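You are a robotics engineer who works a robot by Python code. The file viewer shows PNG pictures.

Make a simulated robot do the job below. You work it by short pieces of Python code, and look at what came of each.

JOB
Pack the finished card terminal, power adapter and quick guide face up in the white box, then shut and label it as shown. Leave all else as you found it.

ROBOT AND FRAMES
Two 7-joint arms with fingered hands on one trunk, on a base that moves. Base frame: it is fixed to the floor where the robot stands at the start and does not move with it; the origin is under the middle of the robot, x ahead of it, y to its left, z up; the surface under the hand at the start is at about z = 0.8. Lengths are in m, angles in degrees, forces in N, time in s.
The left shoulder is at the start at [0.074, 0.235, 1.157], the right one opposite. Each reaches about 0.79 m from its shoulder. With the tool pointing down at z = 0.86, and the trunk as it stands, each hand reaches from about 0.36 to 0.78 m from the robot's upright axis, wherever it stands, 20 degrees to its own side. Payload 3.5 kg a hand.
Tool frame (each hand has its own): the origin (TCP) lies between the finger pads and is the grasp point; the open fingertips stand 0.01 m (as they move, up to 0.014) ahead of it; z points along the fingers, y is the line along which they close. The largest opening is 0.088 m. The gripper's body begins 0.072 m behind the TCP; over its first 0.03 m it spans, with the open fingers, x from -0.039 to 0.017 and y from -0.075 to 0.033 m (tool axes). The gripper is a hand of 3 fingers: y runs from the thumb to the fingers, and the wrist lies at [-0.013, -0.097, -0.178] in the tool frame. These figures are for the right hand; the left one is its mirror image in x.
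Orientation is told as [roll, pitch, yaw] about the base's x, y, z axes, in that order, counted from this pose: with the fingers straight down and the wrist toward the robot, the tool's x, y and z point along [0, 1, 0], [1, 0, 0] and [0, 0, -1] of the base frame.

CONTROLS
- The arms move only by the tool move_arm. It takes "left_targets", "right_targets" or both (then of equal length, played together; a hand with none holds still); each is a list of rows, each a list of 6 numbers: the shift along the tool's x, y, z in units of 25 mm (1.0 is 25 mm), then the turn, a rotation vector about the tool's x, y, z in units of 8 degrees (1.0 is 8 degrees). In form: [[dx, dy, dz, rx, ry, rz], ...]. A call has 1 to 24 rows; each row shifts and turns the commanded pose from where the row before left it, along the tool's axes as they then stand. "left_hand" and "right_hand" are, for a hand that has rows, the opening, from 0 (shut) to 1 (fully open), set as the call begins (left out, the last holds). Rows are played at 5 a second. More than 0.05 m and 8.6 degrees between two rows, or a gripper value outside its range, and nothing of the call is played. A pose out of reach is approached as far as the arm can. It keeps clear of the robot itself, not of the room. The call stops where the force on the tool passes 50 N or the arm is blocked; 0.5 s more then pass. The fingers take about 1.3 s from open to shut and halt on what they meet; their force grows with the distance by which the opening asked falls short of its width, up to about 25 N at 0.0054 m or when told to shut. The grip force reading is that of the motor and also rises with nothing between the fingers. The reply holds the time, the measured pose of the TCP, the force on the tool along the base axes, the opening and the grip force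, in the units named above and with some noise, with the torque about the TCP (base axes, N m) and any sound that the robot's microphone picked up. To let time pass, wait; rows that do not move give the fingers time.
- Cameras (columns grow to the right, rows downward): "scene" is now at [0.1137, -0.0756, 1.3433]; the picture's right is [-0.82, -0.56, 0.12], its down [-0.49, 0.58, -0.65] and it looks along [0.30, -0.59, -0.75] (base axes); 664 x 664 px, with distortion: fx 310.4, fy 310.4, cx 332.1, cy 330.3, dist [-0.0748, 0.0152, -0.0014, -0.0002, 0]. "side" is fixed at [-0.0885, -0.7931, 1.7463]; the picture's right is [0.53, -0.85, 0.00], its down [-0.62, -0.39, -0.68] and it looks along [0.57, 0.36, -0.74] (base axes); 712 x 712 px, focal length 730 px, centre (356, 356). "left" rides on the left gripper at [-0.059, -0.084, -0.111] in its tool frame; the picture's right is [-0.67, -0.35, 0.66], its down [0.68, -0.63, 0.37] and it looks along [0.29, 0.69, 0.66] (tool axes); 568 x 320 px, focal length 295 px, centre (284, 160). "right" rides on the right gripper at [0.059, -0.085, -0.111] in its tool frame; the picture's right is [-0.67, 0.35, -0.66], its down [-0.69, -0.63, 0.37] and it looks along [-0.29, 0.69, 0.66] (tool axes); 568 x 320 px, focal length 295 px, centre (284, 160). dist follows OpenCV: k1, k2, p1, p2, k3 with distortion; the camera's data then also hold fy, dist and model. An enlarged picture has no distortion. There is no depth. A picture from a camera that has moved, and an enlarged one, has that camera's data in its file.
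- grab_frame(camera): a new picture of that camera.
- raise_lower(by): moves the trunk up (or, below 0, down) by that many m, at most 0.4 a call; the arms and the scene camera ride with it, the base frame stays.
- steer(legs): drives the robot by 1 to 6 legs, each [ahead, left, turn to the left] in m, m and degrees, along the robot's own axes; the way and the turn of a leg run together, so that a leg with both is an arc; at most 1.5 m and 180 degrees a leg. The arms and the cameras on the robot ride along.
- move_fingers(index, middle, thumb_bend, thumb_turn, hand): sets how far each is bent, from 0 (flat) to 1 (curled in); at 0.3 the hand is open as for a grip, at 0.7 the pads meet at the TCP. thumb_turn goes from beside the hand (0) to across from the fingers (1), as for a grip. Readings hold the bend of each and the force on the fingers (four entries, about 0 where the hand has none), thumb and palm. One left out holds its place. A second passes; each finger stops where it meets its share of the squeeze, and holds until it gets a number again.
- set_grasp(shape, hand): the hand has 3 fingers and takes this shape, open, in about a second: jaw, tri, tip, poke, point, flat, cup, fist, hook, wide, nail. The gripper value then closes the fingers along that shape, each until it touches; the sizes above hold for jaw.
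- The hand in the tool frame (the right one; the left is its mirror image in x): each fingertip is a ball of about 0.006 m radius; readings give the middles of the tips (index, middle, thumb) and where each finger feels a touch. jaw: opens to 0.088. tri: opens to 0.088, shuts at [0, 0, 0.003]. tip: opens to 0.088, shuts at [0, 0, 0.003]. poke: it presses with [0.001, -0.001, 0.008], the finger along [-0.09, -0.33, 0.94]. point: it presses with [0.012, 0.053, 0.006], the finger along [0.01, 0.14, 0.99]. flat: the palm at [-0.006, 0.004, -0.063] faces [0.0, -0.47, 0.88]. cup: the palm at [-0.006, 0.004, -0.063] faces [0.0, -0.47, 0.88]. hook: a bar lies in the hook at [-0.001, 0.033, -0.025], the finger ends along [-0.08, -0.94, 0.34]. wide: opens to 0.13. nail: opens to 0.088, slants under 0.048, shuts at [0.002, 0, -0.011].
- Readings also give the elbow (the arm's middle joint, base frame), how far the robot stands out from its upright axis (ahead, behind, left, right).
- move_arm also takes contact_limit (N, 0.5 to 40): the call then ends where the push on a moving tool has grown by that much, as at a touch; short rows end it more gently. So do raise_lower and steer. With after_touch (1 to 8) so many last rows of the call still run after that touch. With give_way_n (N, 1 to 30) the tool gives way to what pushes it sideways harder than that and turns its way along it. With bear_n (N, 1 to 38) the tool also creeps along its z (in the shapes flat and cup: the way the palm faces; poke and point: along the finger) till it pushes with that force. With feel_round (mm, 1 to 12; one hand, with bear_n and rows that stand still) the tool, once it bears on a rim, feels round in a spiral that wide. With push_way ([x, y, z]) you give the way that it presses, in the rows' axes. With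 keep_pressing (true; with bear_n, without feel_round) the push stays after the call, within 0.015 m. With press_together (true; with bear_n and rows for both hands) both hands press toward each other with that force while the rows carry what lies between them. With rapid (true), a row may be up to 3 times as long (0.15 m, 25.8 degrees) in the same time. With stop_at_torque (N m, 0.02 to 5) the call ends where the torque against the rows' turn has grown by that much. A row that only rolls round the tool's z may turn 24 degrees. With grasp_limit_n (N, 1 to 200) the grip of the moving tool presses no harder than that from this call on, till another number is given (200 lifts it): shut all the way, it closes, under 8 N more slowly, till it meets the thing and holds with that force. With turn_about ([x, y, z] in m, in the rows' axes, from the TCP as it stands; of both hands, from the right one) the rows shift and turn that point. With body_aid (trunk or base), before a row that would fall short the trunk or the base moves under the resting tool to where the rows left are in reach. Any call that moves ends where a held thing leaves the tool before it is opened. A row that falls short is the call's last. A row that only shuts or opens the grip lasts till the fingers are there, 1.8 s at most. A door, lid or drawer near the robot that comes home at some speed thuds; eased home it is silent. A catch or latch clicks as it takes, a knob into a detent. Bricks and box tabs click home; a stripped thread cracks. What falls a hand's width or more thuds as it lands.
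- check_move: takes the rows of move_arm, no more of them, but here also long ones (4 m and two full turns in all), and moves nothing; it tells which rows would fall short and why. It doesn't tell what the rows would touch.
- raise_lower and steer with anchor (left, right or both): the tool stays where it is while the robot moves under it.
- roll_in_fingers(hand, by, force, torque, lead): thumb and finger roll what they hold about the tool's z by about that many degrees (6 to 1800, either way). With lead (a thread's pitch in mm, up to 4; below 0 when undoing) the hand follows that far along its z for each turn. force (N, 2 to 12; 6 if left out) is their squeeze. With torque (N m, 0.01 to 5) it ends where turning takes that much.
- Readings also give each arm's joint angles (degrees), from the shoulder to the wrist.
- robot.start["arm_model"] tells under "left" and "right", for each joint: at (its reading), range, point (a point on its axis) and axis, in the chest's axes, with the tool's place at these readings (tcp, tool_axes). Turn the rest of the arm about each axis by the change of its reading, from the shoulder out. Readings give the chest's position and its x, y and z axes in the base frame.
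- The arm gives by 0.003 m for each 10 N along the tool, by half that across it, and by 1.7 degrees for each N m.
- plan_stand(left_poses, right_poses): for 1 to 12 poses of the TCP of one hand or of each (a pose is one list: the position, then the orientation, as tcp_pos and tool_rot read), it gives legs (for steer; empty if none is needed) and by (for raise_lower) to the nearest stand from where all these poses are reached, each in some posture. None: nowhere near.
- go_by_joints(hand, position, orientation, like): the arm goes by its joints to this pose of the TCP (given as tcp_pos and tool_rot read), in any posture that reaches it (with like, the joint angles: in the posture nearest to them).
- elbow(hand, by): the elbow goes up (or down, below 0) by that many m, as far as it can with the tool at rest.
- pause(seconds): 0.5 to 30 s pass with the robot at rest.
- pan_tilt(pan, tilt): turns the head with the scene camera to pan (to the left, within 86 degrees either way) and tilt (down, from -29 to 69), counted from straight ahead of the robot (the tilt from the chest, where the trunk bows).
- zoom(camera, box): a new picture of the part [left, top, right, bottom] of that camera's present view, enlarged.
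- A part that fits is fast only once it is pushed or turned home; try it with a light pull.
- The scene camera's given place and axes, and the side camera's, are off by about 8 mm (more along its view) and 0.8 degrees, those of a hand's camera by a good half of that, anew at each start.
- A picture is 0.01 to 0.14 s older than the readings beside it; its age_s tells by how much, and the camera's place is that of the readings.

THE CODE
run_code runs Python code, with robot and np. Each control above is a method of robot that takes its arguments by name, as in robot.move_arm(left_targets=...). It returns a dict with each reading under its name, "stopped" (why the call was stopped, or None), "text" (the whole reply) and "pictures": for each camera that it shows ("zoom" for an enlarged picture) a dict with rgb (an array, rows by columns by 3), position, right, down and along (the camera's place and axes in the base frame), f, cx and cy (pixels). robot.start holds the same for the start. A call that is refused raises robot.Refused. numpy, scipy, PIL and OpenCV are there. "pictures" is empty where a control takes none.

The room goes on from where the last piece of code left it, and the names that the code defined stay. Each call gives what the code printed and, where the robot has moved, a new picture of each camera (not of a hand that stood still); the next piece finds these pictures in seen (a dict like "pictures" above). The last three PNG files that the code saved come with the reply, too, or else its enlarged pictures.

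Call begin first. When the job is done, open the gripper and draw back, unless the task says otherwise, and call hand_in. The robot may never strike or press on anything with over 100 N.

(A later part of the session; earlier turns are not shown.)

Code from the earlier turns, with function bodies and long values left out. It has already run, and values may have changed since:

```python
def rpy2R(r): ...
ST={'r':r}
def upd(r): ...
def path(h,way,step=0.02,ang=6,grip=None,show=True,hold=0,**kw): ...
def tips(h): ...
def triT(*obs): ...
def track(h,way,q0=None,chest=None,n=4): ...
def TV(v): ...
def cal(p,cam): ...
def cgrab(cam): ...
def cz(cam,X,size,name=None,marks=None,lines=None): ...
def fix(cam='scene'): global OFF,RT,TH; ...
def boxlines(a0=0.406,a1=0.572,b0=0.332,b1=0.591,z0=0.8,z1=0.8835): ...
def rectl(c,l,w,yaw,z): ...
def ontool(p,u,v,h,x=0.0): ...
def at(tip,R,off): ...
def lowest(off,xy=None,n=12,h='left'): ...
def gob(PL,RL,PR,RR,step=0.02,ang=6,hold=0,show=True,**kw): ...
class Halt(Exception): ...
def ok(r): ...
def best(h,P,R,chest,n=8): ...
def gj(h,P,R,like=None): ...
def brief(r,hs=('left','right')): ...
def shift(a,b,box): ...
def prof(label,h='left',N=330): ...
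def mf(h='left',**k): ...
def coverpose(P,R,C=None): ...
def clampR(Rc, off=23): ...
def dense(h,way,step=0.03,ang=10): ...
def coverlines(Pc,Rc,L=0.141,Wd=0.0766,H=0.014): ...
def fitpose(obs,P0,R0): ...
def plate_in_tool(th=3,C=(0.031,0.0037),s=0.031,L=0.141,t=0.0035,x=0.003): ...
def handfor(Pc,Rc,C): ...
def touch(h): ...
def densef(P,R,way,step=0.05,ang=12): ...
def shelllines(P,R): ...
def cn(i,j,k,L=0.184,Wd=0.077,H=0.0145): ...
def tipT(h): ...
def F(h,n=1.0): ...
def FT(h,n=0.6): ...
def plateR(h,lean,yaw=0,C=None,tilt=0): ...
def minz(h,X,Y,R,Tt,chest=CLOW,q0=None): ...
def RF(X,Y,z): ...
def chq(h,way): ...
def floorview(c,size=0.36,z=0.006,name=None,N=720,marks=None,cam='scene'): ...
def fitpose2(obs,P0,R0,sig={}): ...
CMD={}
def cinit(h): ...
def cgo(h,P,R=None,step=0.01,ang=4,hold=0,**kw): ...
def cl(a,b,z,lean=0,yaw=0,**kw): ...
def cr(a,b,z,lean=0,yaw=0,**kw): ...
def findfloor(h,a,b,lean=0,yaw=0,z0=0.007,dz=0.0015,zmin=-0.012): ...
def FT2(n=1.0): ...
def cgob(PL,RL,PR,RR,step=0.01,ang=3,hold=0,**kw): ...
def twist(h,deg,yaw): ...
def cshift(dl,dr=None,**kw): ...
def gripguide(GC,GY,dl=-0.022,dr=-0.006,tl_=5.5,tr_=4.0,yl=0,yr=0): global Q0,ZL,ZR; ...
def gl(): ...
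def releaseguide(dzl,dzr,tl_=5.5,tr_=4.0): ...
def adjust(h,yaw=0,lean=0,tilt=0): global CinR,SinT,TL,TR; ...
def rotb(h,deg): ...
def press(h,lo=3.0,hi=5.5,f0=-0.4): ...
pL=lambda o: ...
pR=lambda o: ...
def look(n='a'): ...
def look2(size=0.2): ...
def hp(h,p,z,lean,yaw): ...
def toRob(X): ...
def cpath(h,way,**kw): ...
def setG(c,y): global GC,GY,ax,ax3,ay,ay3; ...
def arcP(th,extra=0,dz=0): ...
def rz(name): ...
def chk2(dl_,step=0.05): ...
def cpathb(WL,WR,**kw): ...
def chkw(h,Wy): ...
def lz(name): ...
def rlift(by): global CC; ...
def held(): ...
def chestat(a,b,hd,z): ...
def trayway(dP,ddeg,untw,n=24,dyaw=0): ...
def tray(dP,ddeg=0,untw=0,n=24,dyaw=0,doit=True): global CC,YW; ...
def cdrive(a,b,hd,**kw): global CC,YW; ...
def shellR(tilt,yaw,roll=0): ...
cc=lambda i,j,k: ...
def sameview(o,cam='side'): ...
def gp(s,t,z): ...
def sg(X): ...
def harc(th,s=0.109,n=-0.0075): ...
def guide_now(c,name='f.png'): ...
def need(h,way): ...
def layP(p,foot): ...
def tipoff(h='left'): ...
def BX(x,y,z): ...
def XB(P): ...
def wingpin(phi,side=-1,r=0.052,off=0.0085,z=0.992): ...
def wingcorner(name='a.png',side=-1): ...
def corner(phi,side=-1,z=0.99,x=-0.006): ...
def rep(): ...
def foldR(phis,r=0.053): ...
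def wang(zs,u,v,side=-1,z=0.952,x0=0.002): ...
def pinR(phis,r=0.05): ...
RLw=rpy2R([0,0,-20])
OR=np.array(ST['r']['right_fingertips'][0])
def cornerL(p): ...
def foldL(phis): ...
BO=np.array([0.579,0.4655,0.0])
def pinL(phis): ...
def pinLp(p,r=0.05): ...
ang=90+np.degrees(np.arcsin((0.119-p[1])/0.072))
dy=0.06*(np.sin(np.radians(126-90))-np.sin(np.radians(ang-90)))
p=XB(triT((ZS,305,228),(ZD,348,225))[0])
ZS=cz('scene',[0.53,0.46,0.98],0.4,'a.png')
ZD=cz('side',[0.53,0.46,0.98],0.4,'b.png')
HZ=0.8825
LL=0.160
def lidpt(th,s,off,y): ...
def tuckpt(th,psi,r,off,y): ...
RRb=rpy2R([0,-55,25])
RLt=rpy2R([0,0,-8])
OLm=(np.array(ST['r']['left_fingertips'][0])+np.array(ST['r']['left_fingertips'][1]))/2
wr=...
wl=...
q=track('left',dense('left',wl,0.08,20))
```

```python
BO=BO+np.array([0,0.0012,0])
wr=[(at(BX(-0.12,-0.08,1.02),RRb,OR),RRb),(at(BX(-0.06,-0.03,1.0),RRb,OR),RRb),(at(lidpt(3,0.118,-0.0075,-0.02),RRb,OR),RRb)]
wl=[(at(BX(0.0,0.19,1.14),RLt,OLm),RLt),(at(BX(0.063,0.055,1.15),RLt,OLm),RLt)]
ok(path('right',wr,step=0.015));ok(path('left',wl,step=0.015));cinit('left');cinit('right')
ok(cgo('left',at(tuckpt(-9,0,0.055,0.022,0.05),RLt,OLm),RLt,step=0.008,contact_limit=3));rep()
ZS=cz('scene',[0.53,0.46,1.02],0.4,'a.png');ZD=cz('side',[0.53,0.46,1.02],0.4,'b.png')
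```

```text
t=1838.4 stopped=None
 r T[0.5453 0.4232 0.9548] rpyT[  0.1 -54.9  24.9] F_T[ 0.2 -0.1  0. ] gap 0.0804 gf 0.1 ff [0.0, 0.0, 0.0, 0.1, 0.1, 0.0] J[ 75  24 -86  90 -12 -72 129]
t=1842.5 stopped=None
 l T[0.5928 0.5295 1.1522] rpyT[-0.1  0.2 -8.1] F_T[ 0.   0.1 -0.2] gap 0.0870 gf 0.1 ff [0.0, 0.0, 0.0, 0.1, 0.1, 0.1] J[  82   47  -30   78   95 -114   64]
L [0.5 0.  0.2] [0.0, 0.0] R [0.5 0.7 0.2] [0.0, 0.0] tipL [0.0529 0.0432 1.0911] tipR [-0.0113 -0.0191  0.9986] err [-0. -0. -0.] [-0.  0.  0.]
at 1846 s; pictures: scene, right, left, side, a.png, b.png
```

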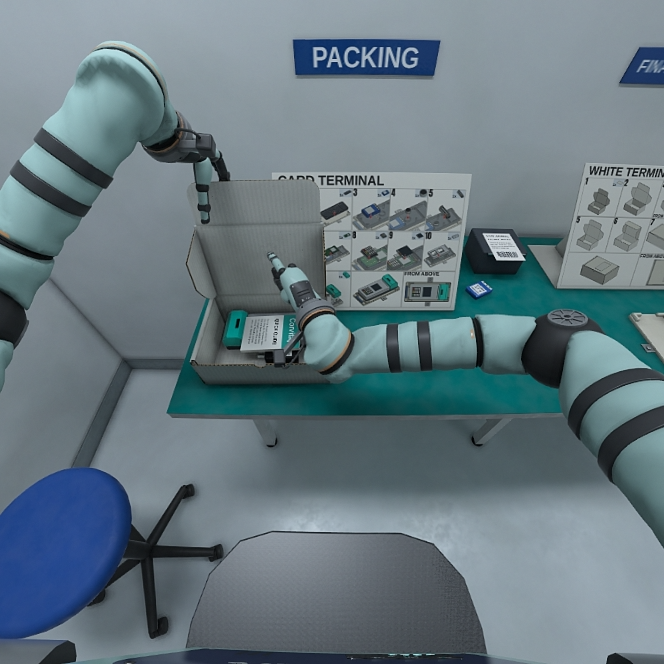

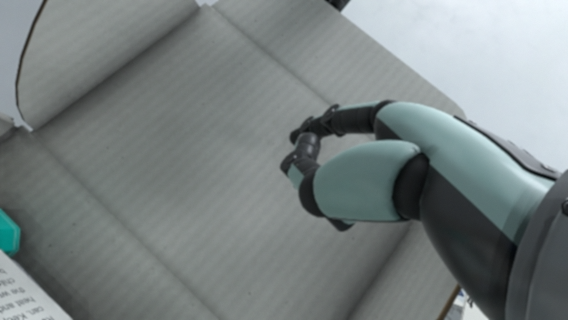

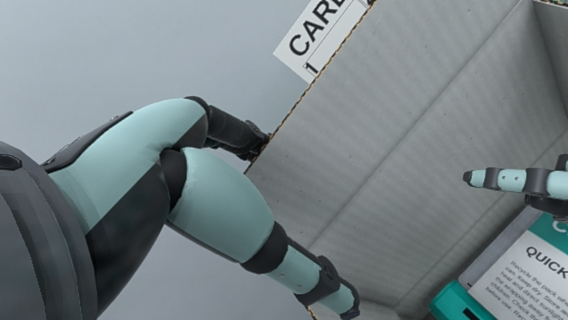

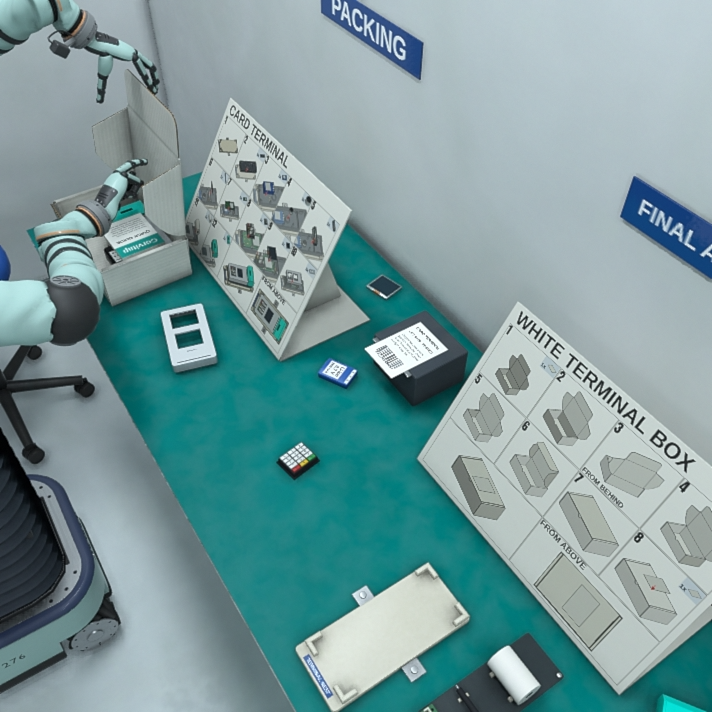

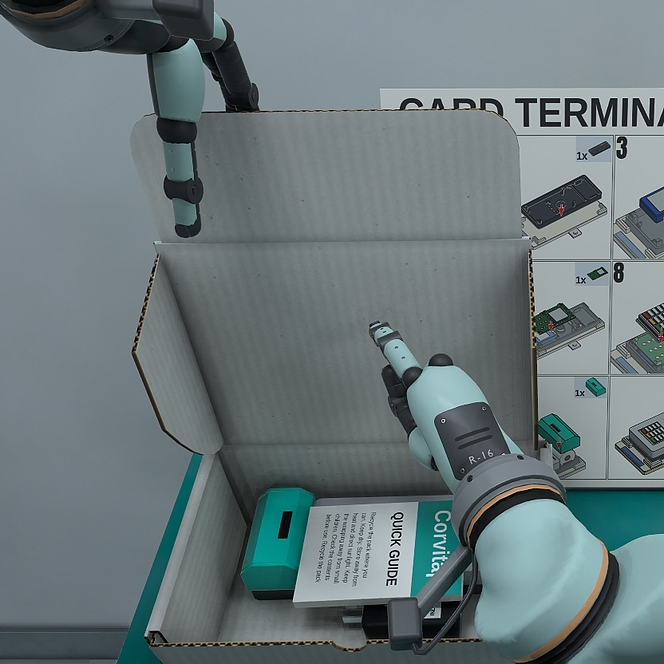

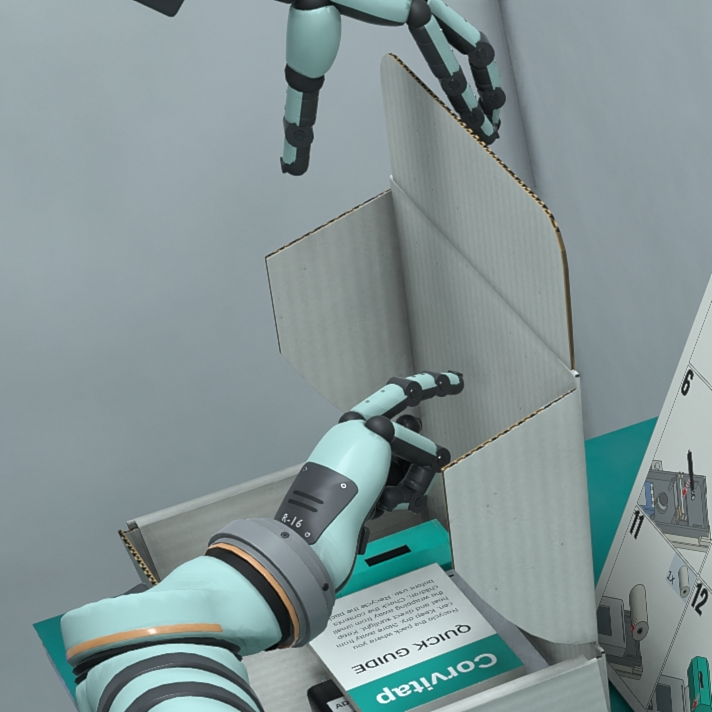

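```python
def tk(th,ps,r=0.057): return (at(tuckpt(th,ps,r,0.008,0.05),RLt,OLm),RLt)
ok(cpath('left',[tk(t,0) for t in np.linspace(-11,2,8)],contact_limit=5));rep()
for a0,a1 in ((0,20),(20,40),(40,60)):
    r=cpath('left',[tk(2,p) for p in np.linspace(a0,a1,5)[1:]],contact_limit=6);print(a1);rep();ok(r)
ZS=cz('scene',[0.53,0.46,1.02],0.4,'a.png');ZD=cz('side',[0.53,0.46,1.02],0.4,'b.png')
```

```text
L [ 0.9 -0.  -0.5] [0.8, 0.0] R [ 0.4 -0.3  0.3] [0.4, 0.1] tipL [0.0022 0.041  1.1007] tipR [-0.0114 -0.0191  0.9986] err [ 1. -2. -0.] [-0.  0.  0.]
20
L [2.3 0.6 0. ] [2.9, 0.0] R [-5.2 -1.  -2. ] [5.1, 0.1] tipL [-0.016   0.0408  1.098 ] tipR [-0.0142 -0.0209  0.9956] err [ 2. -1. -1.] [-3. -0. -1.]
40
L [ 3.6 -1.   3.8] [5.0, 0.0] R [-5.7  0.4 -1.6] [6.6, 0.0] tipL [-0.0335  0.0417  1.0923] tipR [-0.016  -0.0196  0.9969] err [ 2. -1.  1.] [-3. -0. -1.]
60
L [ 5.  -0.2  2.8] [5.4, 0.0] R [-5.9 -0.4 -2.9] [6.5, 0.0] tipL [-0.0565  0.0428  1.0772] tipR [-0.0143 -0.0204  0.9982] err [ 1. -2.  2.] [-3. -1. -1.]
at 1855 s; pictures: scene, right, left, side, a.png, b.png
```

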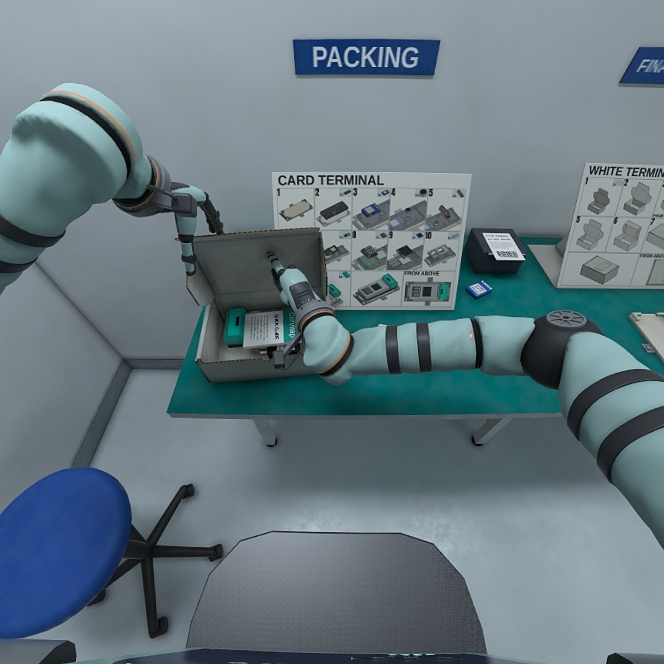

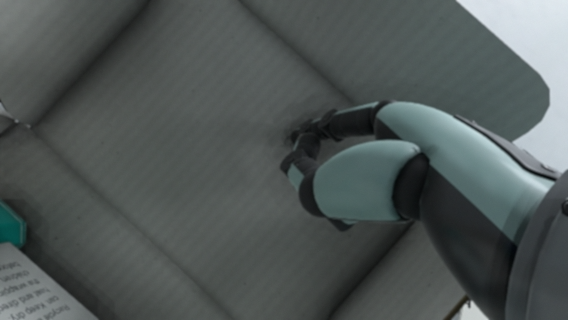

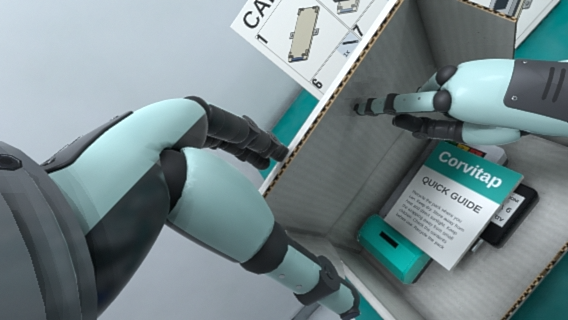

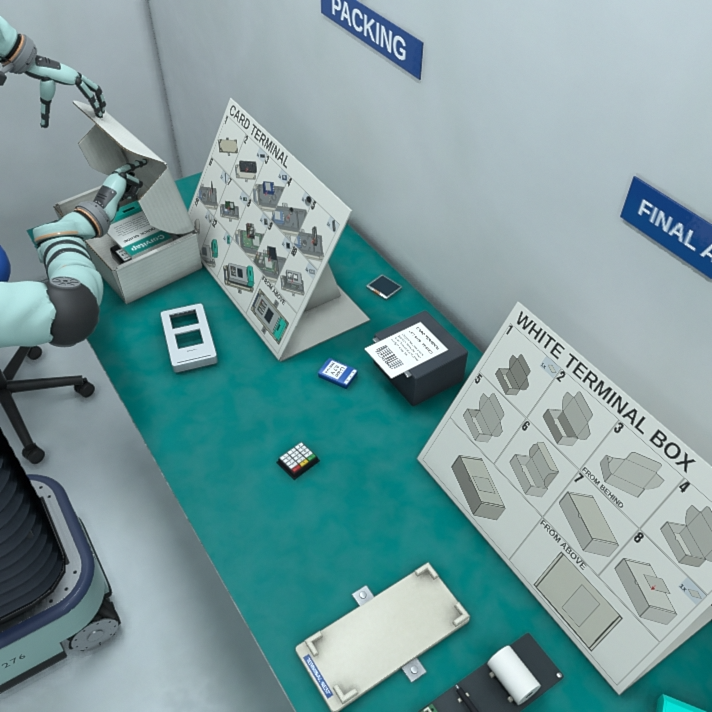

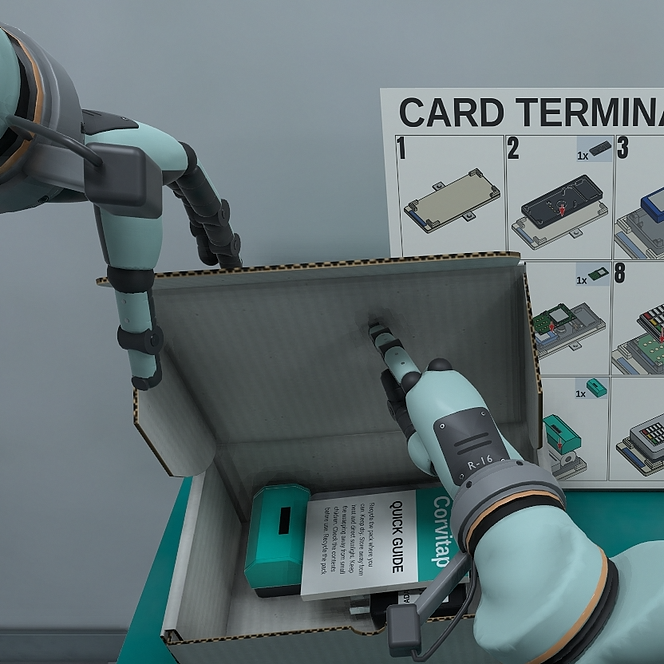

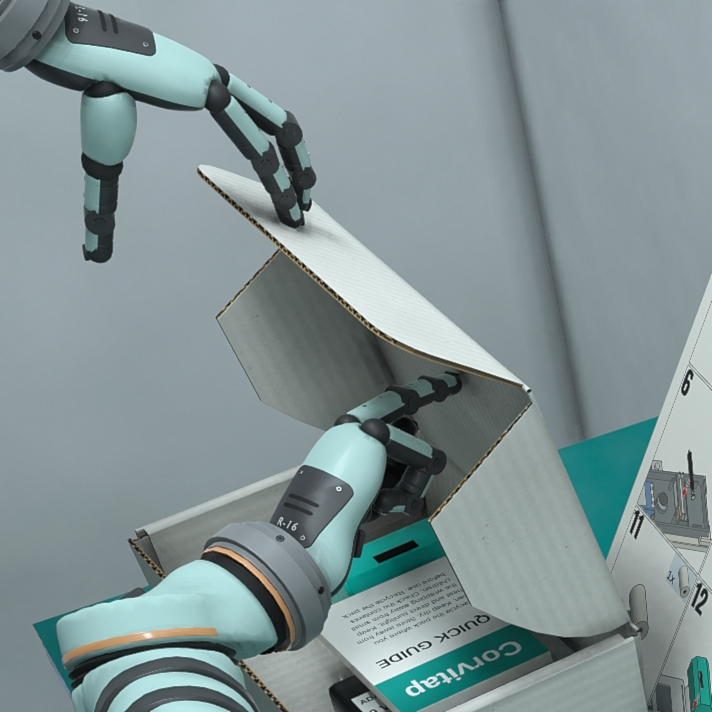

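```python
ok(cpath('left',[tk(2,p) for p in np.linspace(60,5,10)[1:]]));rep()
ZS=cz('scene',[0.53,0.46,0.98],0.45,'a.png');ZD=cz('side',[0.53,0.46,0.98],0.45,'b.png')
floorview([0.51,0.46],0.36,0.8835,'c.png',900)
```

```text
L [ 0.9 -0.6  0. ] [0.3, 0.0] R [-0.2  0.8  0.1] [0.0, 0.0] tipL [-0.0062  0.0403  1.0997] tipR [-0.0121 -0.0201  0.998 ] err [ 0. -2. -0.] [-1.  1. -0.]
at 1858 s; pictures: scene, left, side, a.png, b.png, c.png
```

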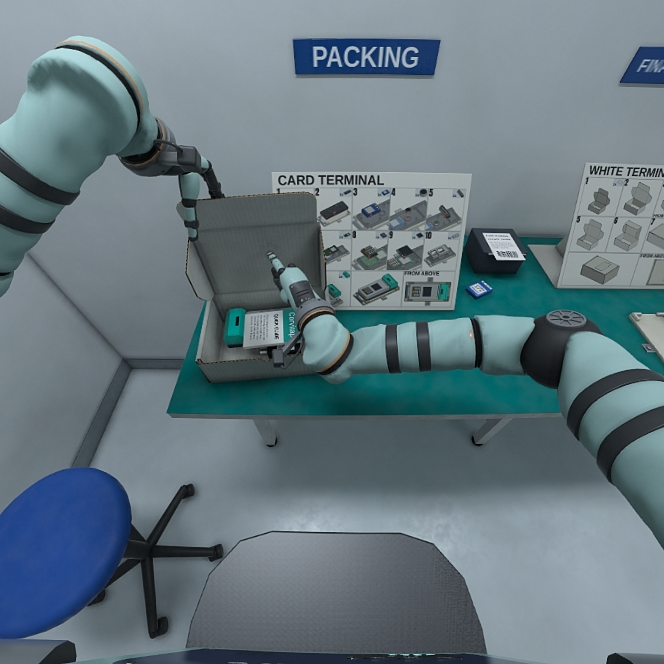

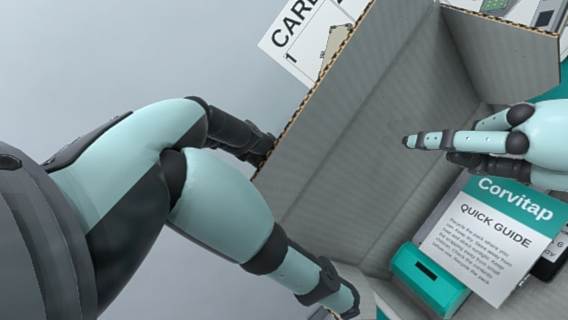

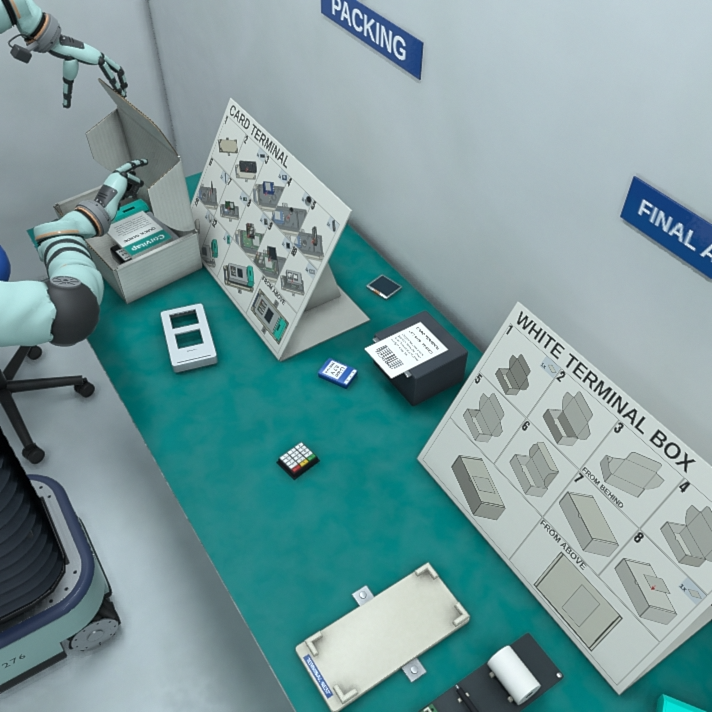

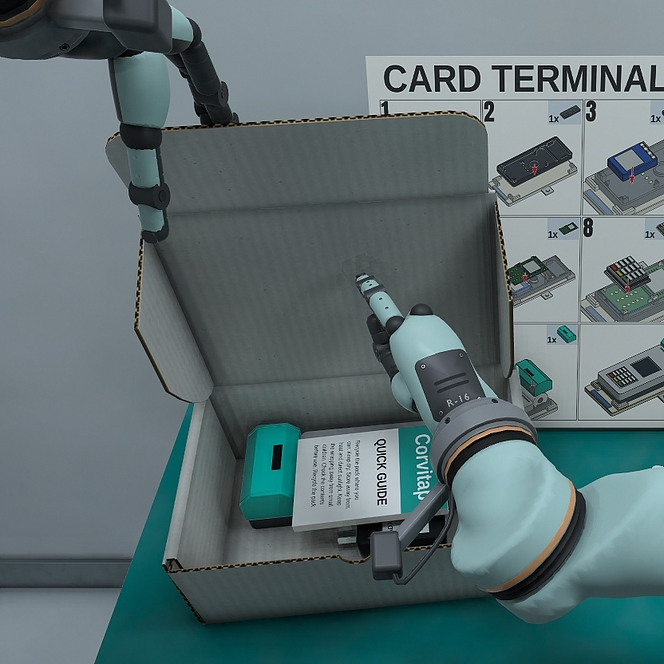

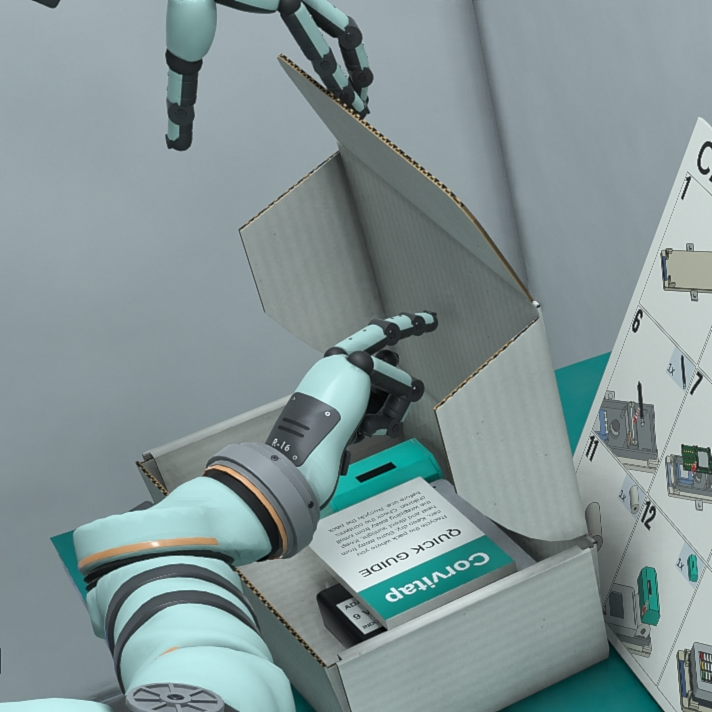

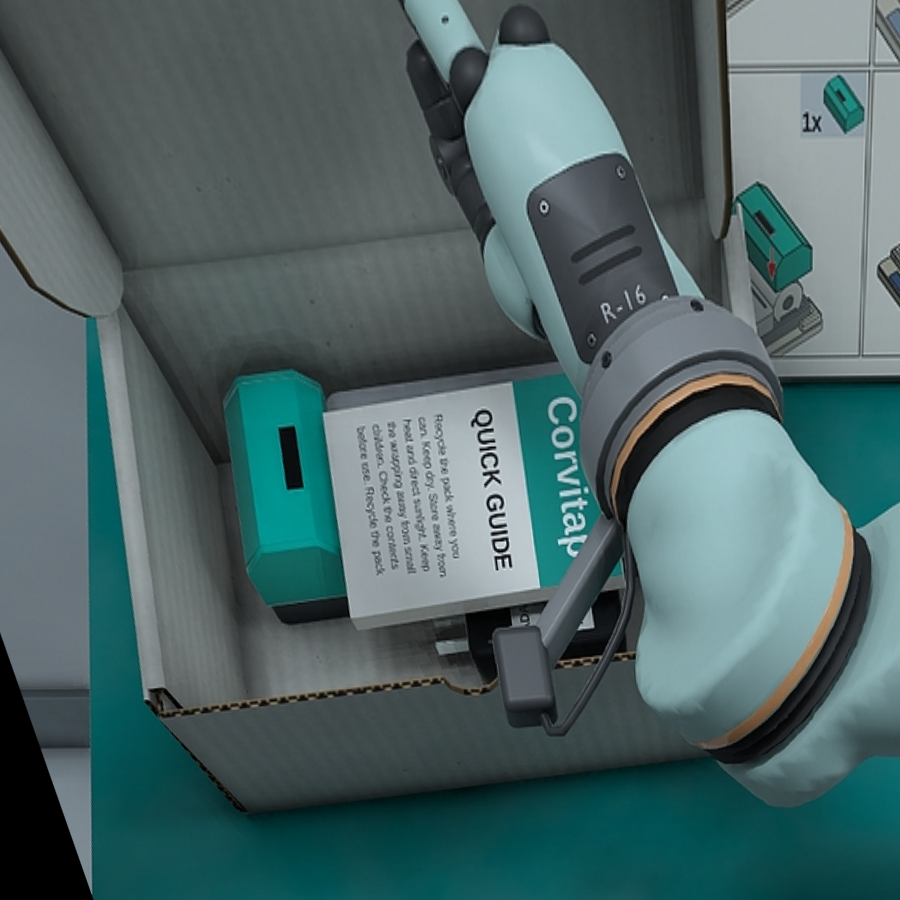

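```python
ok(cgo('left',CMD['left'][0]+np.array([0.006,0,0.05]),RLt,step=0.01))
ok(path('right',[(at(BX(-0.09,-0.04,1.0),RRb,OR),RRb),(at(BX(-0.14,-0.10,1.01),rpy2R([0,-25,45]),OR),rpy2R([0,-25,45]))],step=0.015))
BO=np.array([0.5955,0.472,0.0]);BA=7.3
RRs=rpy2R([0,0,90+BA]);RLs=rpy2R([0,0,-90+BA])
wr=[(BX(-0.13,-0.126,0.96),RRs),(BX(-0.125,-0.126,0.868),RRs)]
wl=[(BX(-0.08,0.17,1.13),rpy2R([0,0,-30])),(BX(-0.13,0.15,1.0),rpy2R([0,0,-70])),(BX(-0.125,0.126,0.93),RLs),(BX(-0.125,0.126,0.868),RLs)]
print(chq('right',wr));print(chq('left',wl))
track('right',dense('right',wr+[(np.array([0.446,0.337,0.868]),rpy2R([0,0,90]))],0.08,20));track('left',dense('left',wl,0.1,25))
```

```text
t=1863.0 stopped=None
 r T[0.4173 0.3211 0.9861] rpyT[  0.1 -25.2  45.2] F_T[-0.7  0.  -0.5] gap 0.0000 gf 0.2 ff [0.1, 0.0, 0.0, 0.0, 0.0, 0.0] J[ 92  57 -93 128  26 -49 102]
every row is in reach
every row is in reach
[0.439 0.324 0.977] [ 109   53 -110  113   33  -15   78] err 0.000 margin 31 elbow [ 0.2892 -0.0361  1.2686]
[0.461 0.327 0.969] [ 122   40 -129   95   15   19   80] err 0.000 margin 18 elbow [0.2968 0.0409 1.313 ]
[0.483 0.331 0.96 ] [ 121   28 -133   74   -1   50   74] err 0.000 margin 14 elbow [0.3092 0.0988 1.2942]
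[0.485 0.331 0.914] [ 115   25 -133   70   -1   47   72] err 0.000 margin 14 elbow [0.3199 0.1022 1.2606]
[0.488 0.331 0.868] [ 109   22 -133   66   -1   45   70] err 0.000 margin 14 elbow [0.3271 0.1071 1.2232]
[0.446 0.337 0.868] [ 113   26 -132   83    8   26   78] err 0.000 margin 15 elbow [0.3223 0.0933 1.2518]
[0.514 0.574 1.142] [  69   59  -20   98  108 -116   60] err 0.000 margin 46 elbow [0.2509 0.7611 1.1431]
[0.495 0.63  1.13 ] [  59   62   -8   96  116 -116   42] err 0.000 margin 48 elbow [0.2208 0.7865 1.1215]
[0.471 0.617 1.065] [  48   57   -3   99  120 -116   22] err 0.000 margin 44 elbow [0.2052 0.7828 1.0692]
[0.447 0.604 1.   ] [  41   51   -2   98  126 -119    3] err 0.000 margin 38 elbow [0.1919 0.7716 1.0281]
[0.456 0.581 0.93 ] [  40   43   -5   91  123 -122  -13] err 0.000 margin 41 elbow [0.199  0.738  0.9935]
[0.456 0.581 0.868] [  35   37   -4   87  114 -118  -22] err 0.000 margin 46 elbow [0.1839 0.7187 0.9621]
at 1863 s; pictures: scene, right, left, side
```

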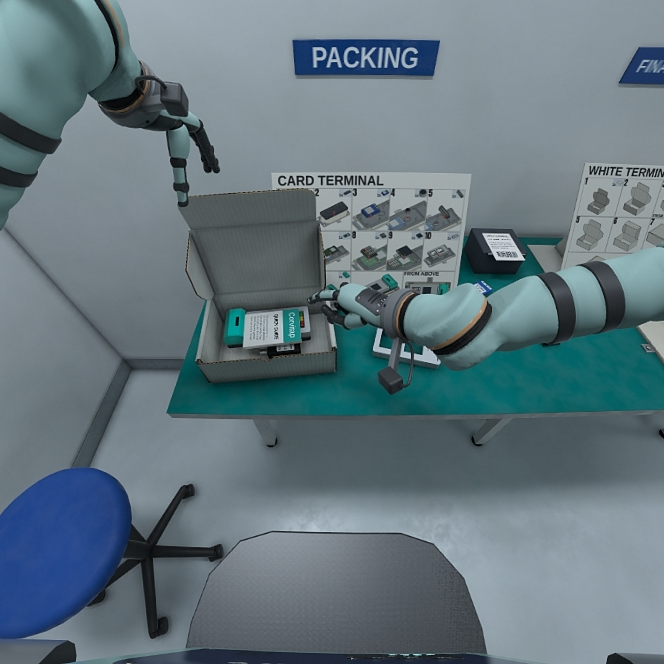

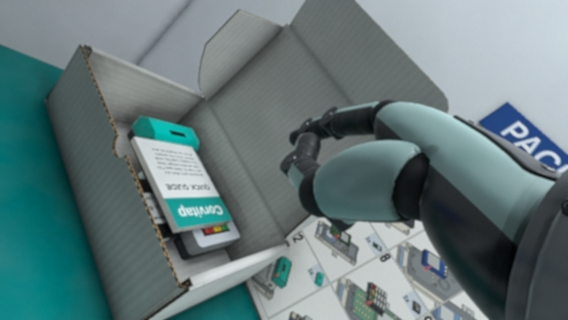

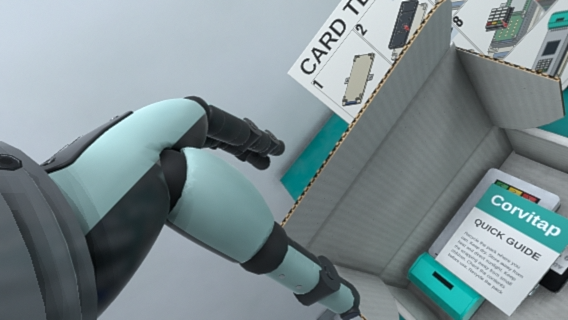

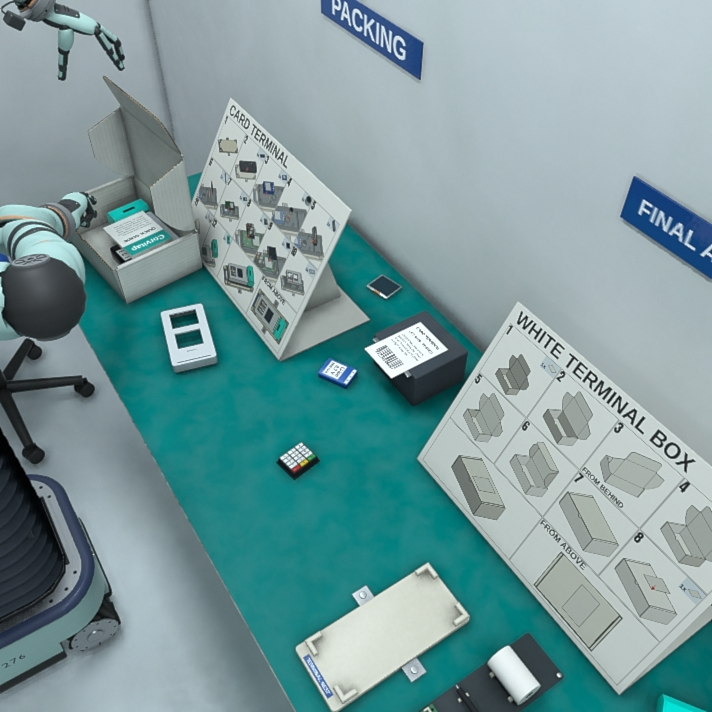

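```python
upd(robot.set_grasp(shape='jaw',hand='right'))
ok(path('right',[(BX(-0.135,-0.126,0.96),RRs),(BX(-0.125,-0.126,0.905),RRs)],step=0.012,grip=0.5))
ok(path('left',wl[:3]+[(BX(-0.125,0.126,0.905),RLs)],step=0.015,grip=0.5))
cinit('left');cinit('right')
print([XB(t) for t in tips('left')],[XB(t) for t in tips('right')])
ZS=cz('scene',[0.48,0.46,0.9],0.4,'a.png',lines=[[BX(0,s*0.126,0.8835),BX(-0.165,s*0.126,0.8835)] for s in (1,-1)])
```

```text
t=1867.6 stopped=None
 r T[0.4863 0.3293 0.9054] rpyT[ 0.2  0.2 97.4] F_T[ 0.5 -0.1 -1.1] gap 0.0440 gf 0.1 ff [0.0, 0.1, 0.1, 0.1, 0.0, 0.0] J[ 115   27 -131   72   -5   45   75]
t=1873.7 stopped=None
 l T[0.4543 0.5805 0.9038] rpyT[  0.    0.  -82.8] F_T[0.2 0.2 0.2] gap 0.0435 gf 0.2 ff [0.1, 0.0, 0.0, 0.0, 0.0, 0.1] J[  37   42   -5   92  120 -120  -15]
[array([-0.1318,  0.0977,  0.9002]), array([-0.1168,  0.0982,  0.9009]), array([-0.1269,  0.1541,  0.9026])] [array([-0.1298, -0.1017,  0.9025]), array([-0.1165, -0.0999,  0.9019]), array([-0.125 , -0.1574,  0.9025])]
at 1874 s; pictures: scene, right, left, side, a.png
```

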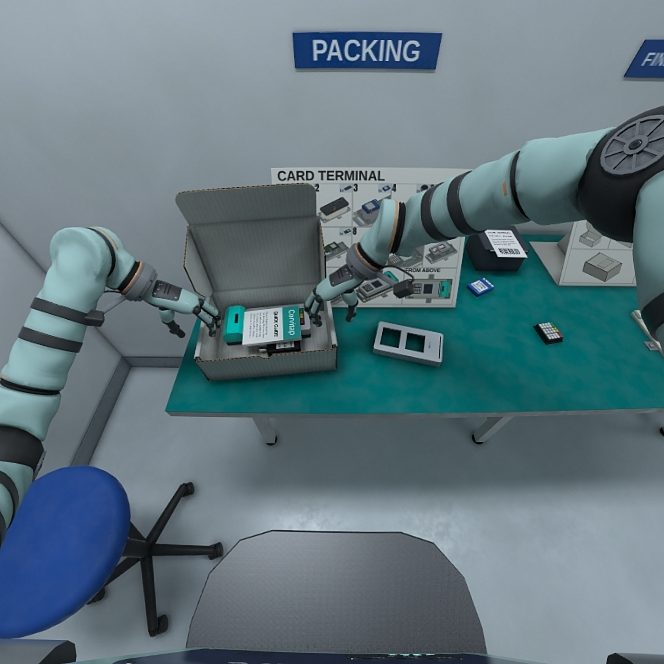

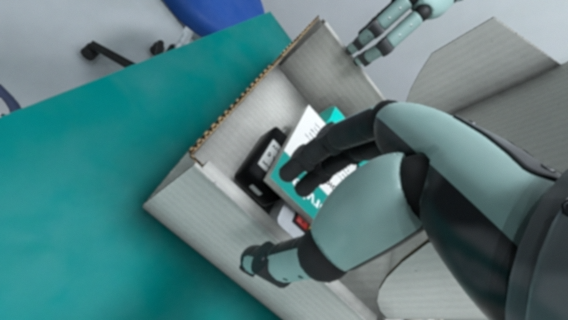

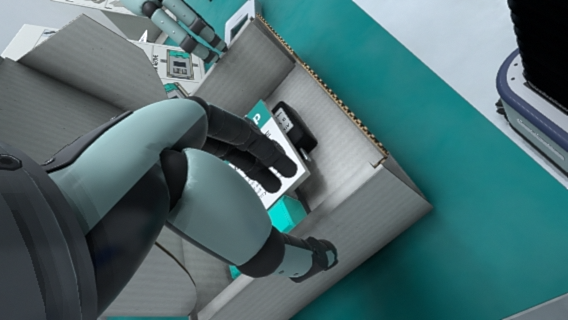

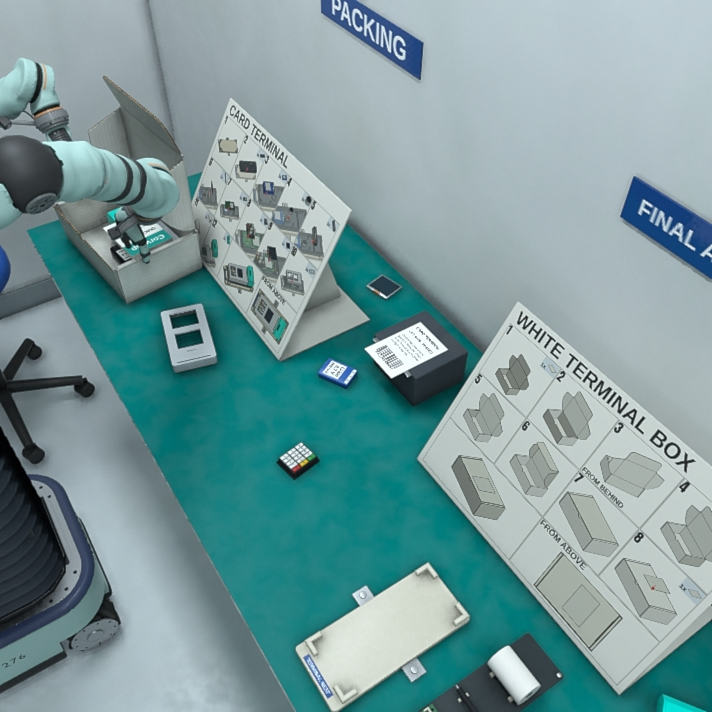

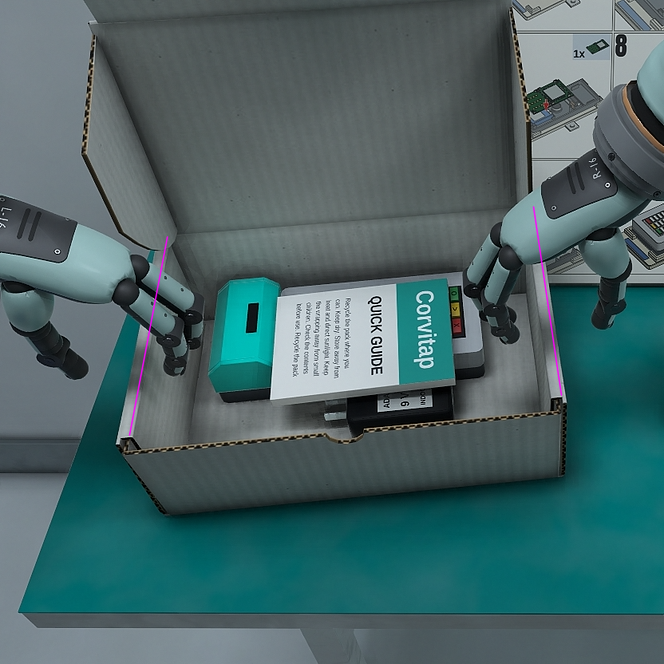

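```python
BO=BX(0,0.0025,0)
ok(cgob(BX(-0.125,0.126,0.868),RLs,BX(-0.125,-0.126,0.868),RRs,step=0.005,contact_limit=3))
r=upd(robot.move_arm(left_targets=[[0]*6]*2,right_targets=[[0]*6]*2,left_hand=0,right_hand=0,grasp_limit_n=8));upd(robot.pause(seconds=0.8));brief(ST['r'])
B0,A0=BO.copy(),BA;B1,A1=np.array([0.566,0.463,0]),0.5
WL=[];WR=[]
for s in np.linspace(0,1,13)[1:]:
    BO=B0+(B1-B0)*s;BA=A0+(A1-A0)*s
    WL.append((BX(-0.125,0.126,0.868),rpy2R([0,0,-90+BA])));WR.append((BX(-0.125,-0.126,0.868),rpy2R([0,0,90+BA])))
r=cpathb(WL,WR,contact_limit=8);brief(r);ok(r)
r=upd(robot.move_arm(left_targets=[[0]*6]*2,right_targets=[[0]*6]*2,left_hand=0.45,right_hand=0.45))
ok(cgob(CMD['left'][0]+[0,0,0.045],CMD['left'][1],CMD['right'][0]+[0,0,0.045],CMD['right'][1],step=0.008))
ZS=cz('scene',[0.48,0.46,0.9],0.4,'a.png',lines=[[BX(0,s*0.126,0.8835),BX(-0.165,s*0.126,0.8835)] for s in (1,-1)]+[[BX(0,-0.12,0.8825),BX(0,0.12,0.8825)]])
```

```text
t=1880.0 stopped=None
 l T[0.456  0.5839 0.8685] rpyT[  0.    0.  -82.9] F_T[-0.8 -1.7  0.3] gap 0.0058 gf 7.5 ff [5.1, 2.5, 0.0, 0.0, 6.5, 0.0] J[  35   38   -4   88  116 -119  -21]
 r T[0.4887 0.3336 0.8662] rpyT[-0.2  0.  96.9] F_T[ 1.6  0.8 -0.3] gap 0.0050 gf 8.0 ff [5.4, 2.8, 0.0, 0.1, 7.7, 0.1] J[ 110   24 -130   68   -4   43   74]
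t=1882.8 stopped=None
 l T[0.4417 0.5899 0.8687] rpyT[  0.1   0.2 -89.6] F_T[ 0.5  1.6 -0.7] gap 0.0053 gf 7.9 ff [4.8, 2.2, 0.0, 0.0, 8.1, 0.0] J[  34   40   -5   89  121 -122  -24]
 r T[0.4437 0.3363 0.8671] rpyT[-0.1 -0.1 90.2] F_T[ 1.  -0.6 -0.2] gap 0.0062 gf 7.9 ff [4.8, 2.3, 0.1, 0.0, 8.1, 0.0] J[ 114   29 -130   87    2   24   82]
at 1886 s; pictures: scene, right, left, side, a.png
```

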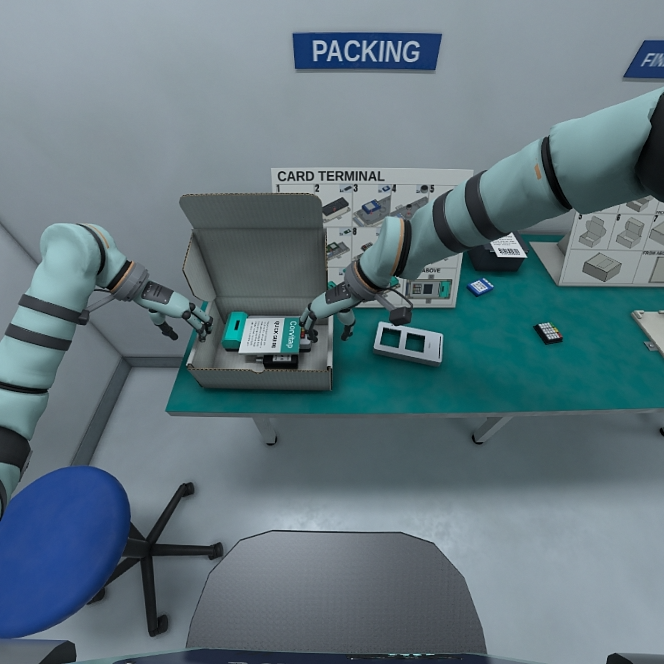

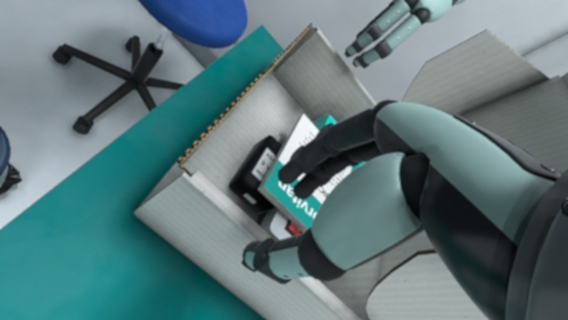

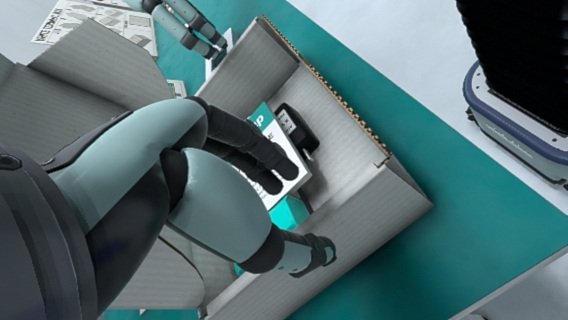

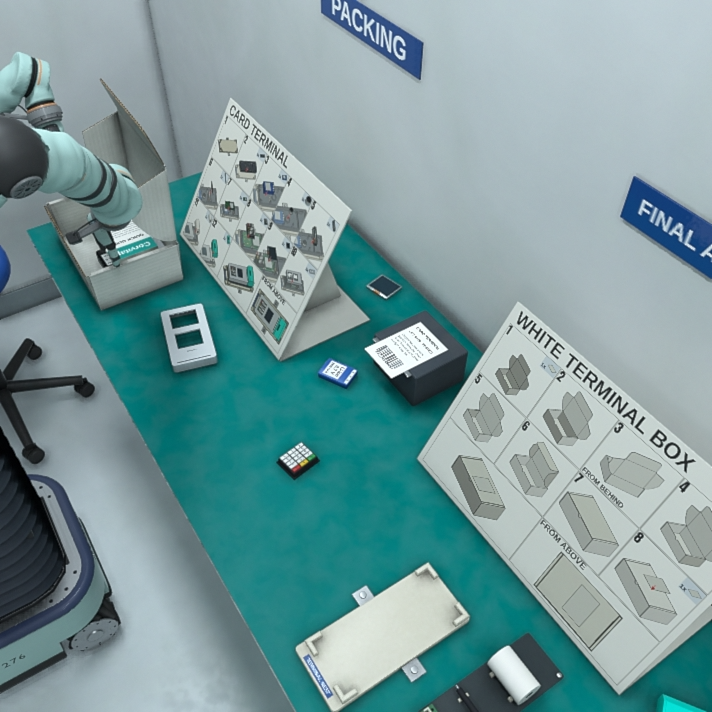

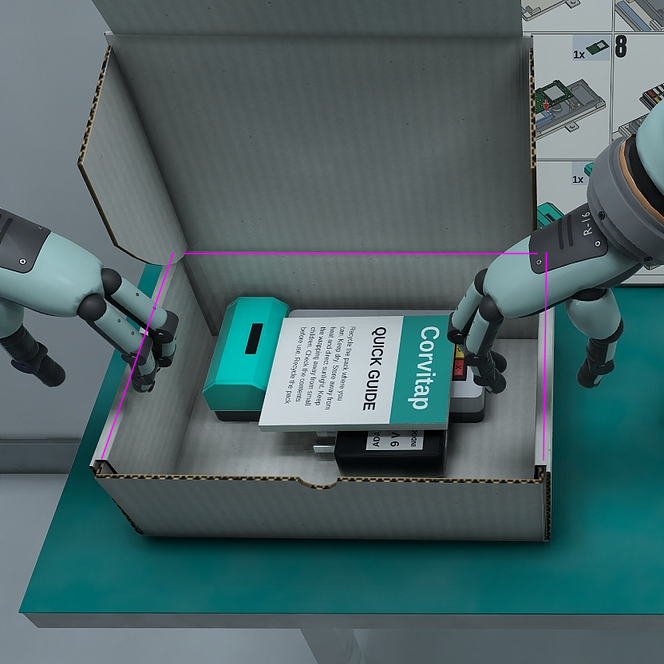

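```python
BO=BX(0.001,0,0)
RLb2=rpy2R([0,-58,-30]);RRt=rpy2R([0,0,25])
ok(path('right',[(BX(-0.13,-0.15,0.98),rpy2R([0,0,80])),(BX(-0.12,-0.2,1.10),rpy2R([0,0,40]))],step=0.015,grip=1.0))
ok(path('left',[(BX(-0.15,0.13,0.98),rpy2R([0,0,-80]))],step=0.015))
upd(robot.set_grasp(shape='point',hand='left'))
OL=np.array(ST['r']['left_fingertips'][0]);OR=np.array(ST['r']['right_fingertips'][0]);print(OL,OR)
wl=[(at(BX(-0.13,0.06,1.0),rpy2R([0,-30,-50]),OL),rpy2R([0,-30,-50])),(at(BX(-0.08,0.02,1.0),RLb2,OL),RLb2),(at(BX(-0.02,0.005,1.015),RLb2,OL),RLb2)]
print(chq('left',wl));track('left',dense('left',wl,0.08,20))
ZS=cz('scene',[0.53,0.46,1.0],0.4,'a.png');ZD=cz('side',[0.53,0.46,1.0],0.4,'b.png')
```

```text
t=1889.5 stopped=None
 r T[0.4528 0.2613 1.1003] rpyT[ 0.  -0.3 39.8] F_T[-0.4  0.1 -0.4] gap 0.0801 gf 0.0 ff [0.1, 0.0, 0.0, 0.0, 0.1, 0.0] J[ 157   43 -147  110  -23   15  167]
t=1891.1 stopped=None
 l T[0.4159 0.5906 0.9798] rpyT[ -0.2   0.  -80. ] F_T[-0.9  0.3  0.3] gap 0.0390 gf 0.0 ff [0.1, 0.0, 0.1, 0.0, 0.0, 0.0] J[  37   53   -4  104  132 -119   -2]
[-0.0126  0.0562 -0.001 ] [0.0054 0.0499 0.002 ]
every row is in reach
[0.416 0.583 0.977] [  29   47    6  109  123 -110   -2] err 0.000 margin 35 elbow [0.1499 0.7702 0.9775]
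[0.415 0.575 0.974] [  22   39   13  115  114 -101   -3] err 0.000 margin 29 elbow [0.1189 0.748  0.9375]
[0.415 0.567 0.971] [ 15  30  18 121 104 -92  -5] err 0.000 margin 23 elbow [0.086  0.7149 0.9017]
[0.442 0.537 0.961] [ 10  18  15 122  88 -70 -18] err 0.000 margin 22 elbow [0.0577 0.6589 0.8699]
[0.468 0.508 0.952] [  6   7   9 119  79 -45 -38] err 0.000 margin 25 elbow [0.0344 0.6024 0.8542]
[0.528 0.493 0.967] [ 18   7   9 109  74 -45 -35] err 0.000 margin 30 elbow [0.0964 0.5959 0.8639]
at 1895 s; pictures: scene, right, left, side, a.png, b.png
```

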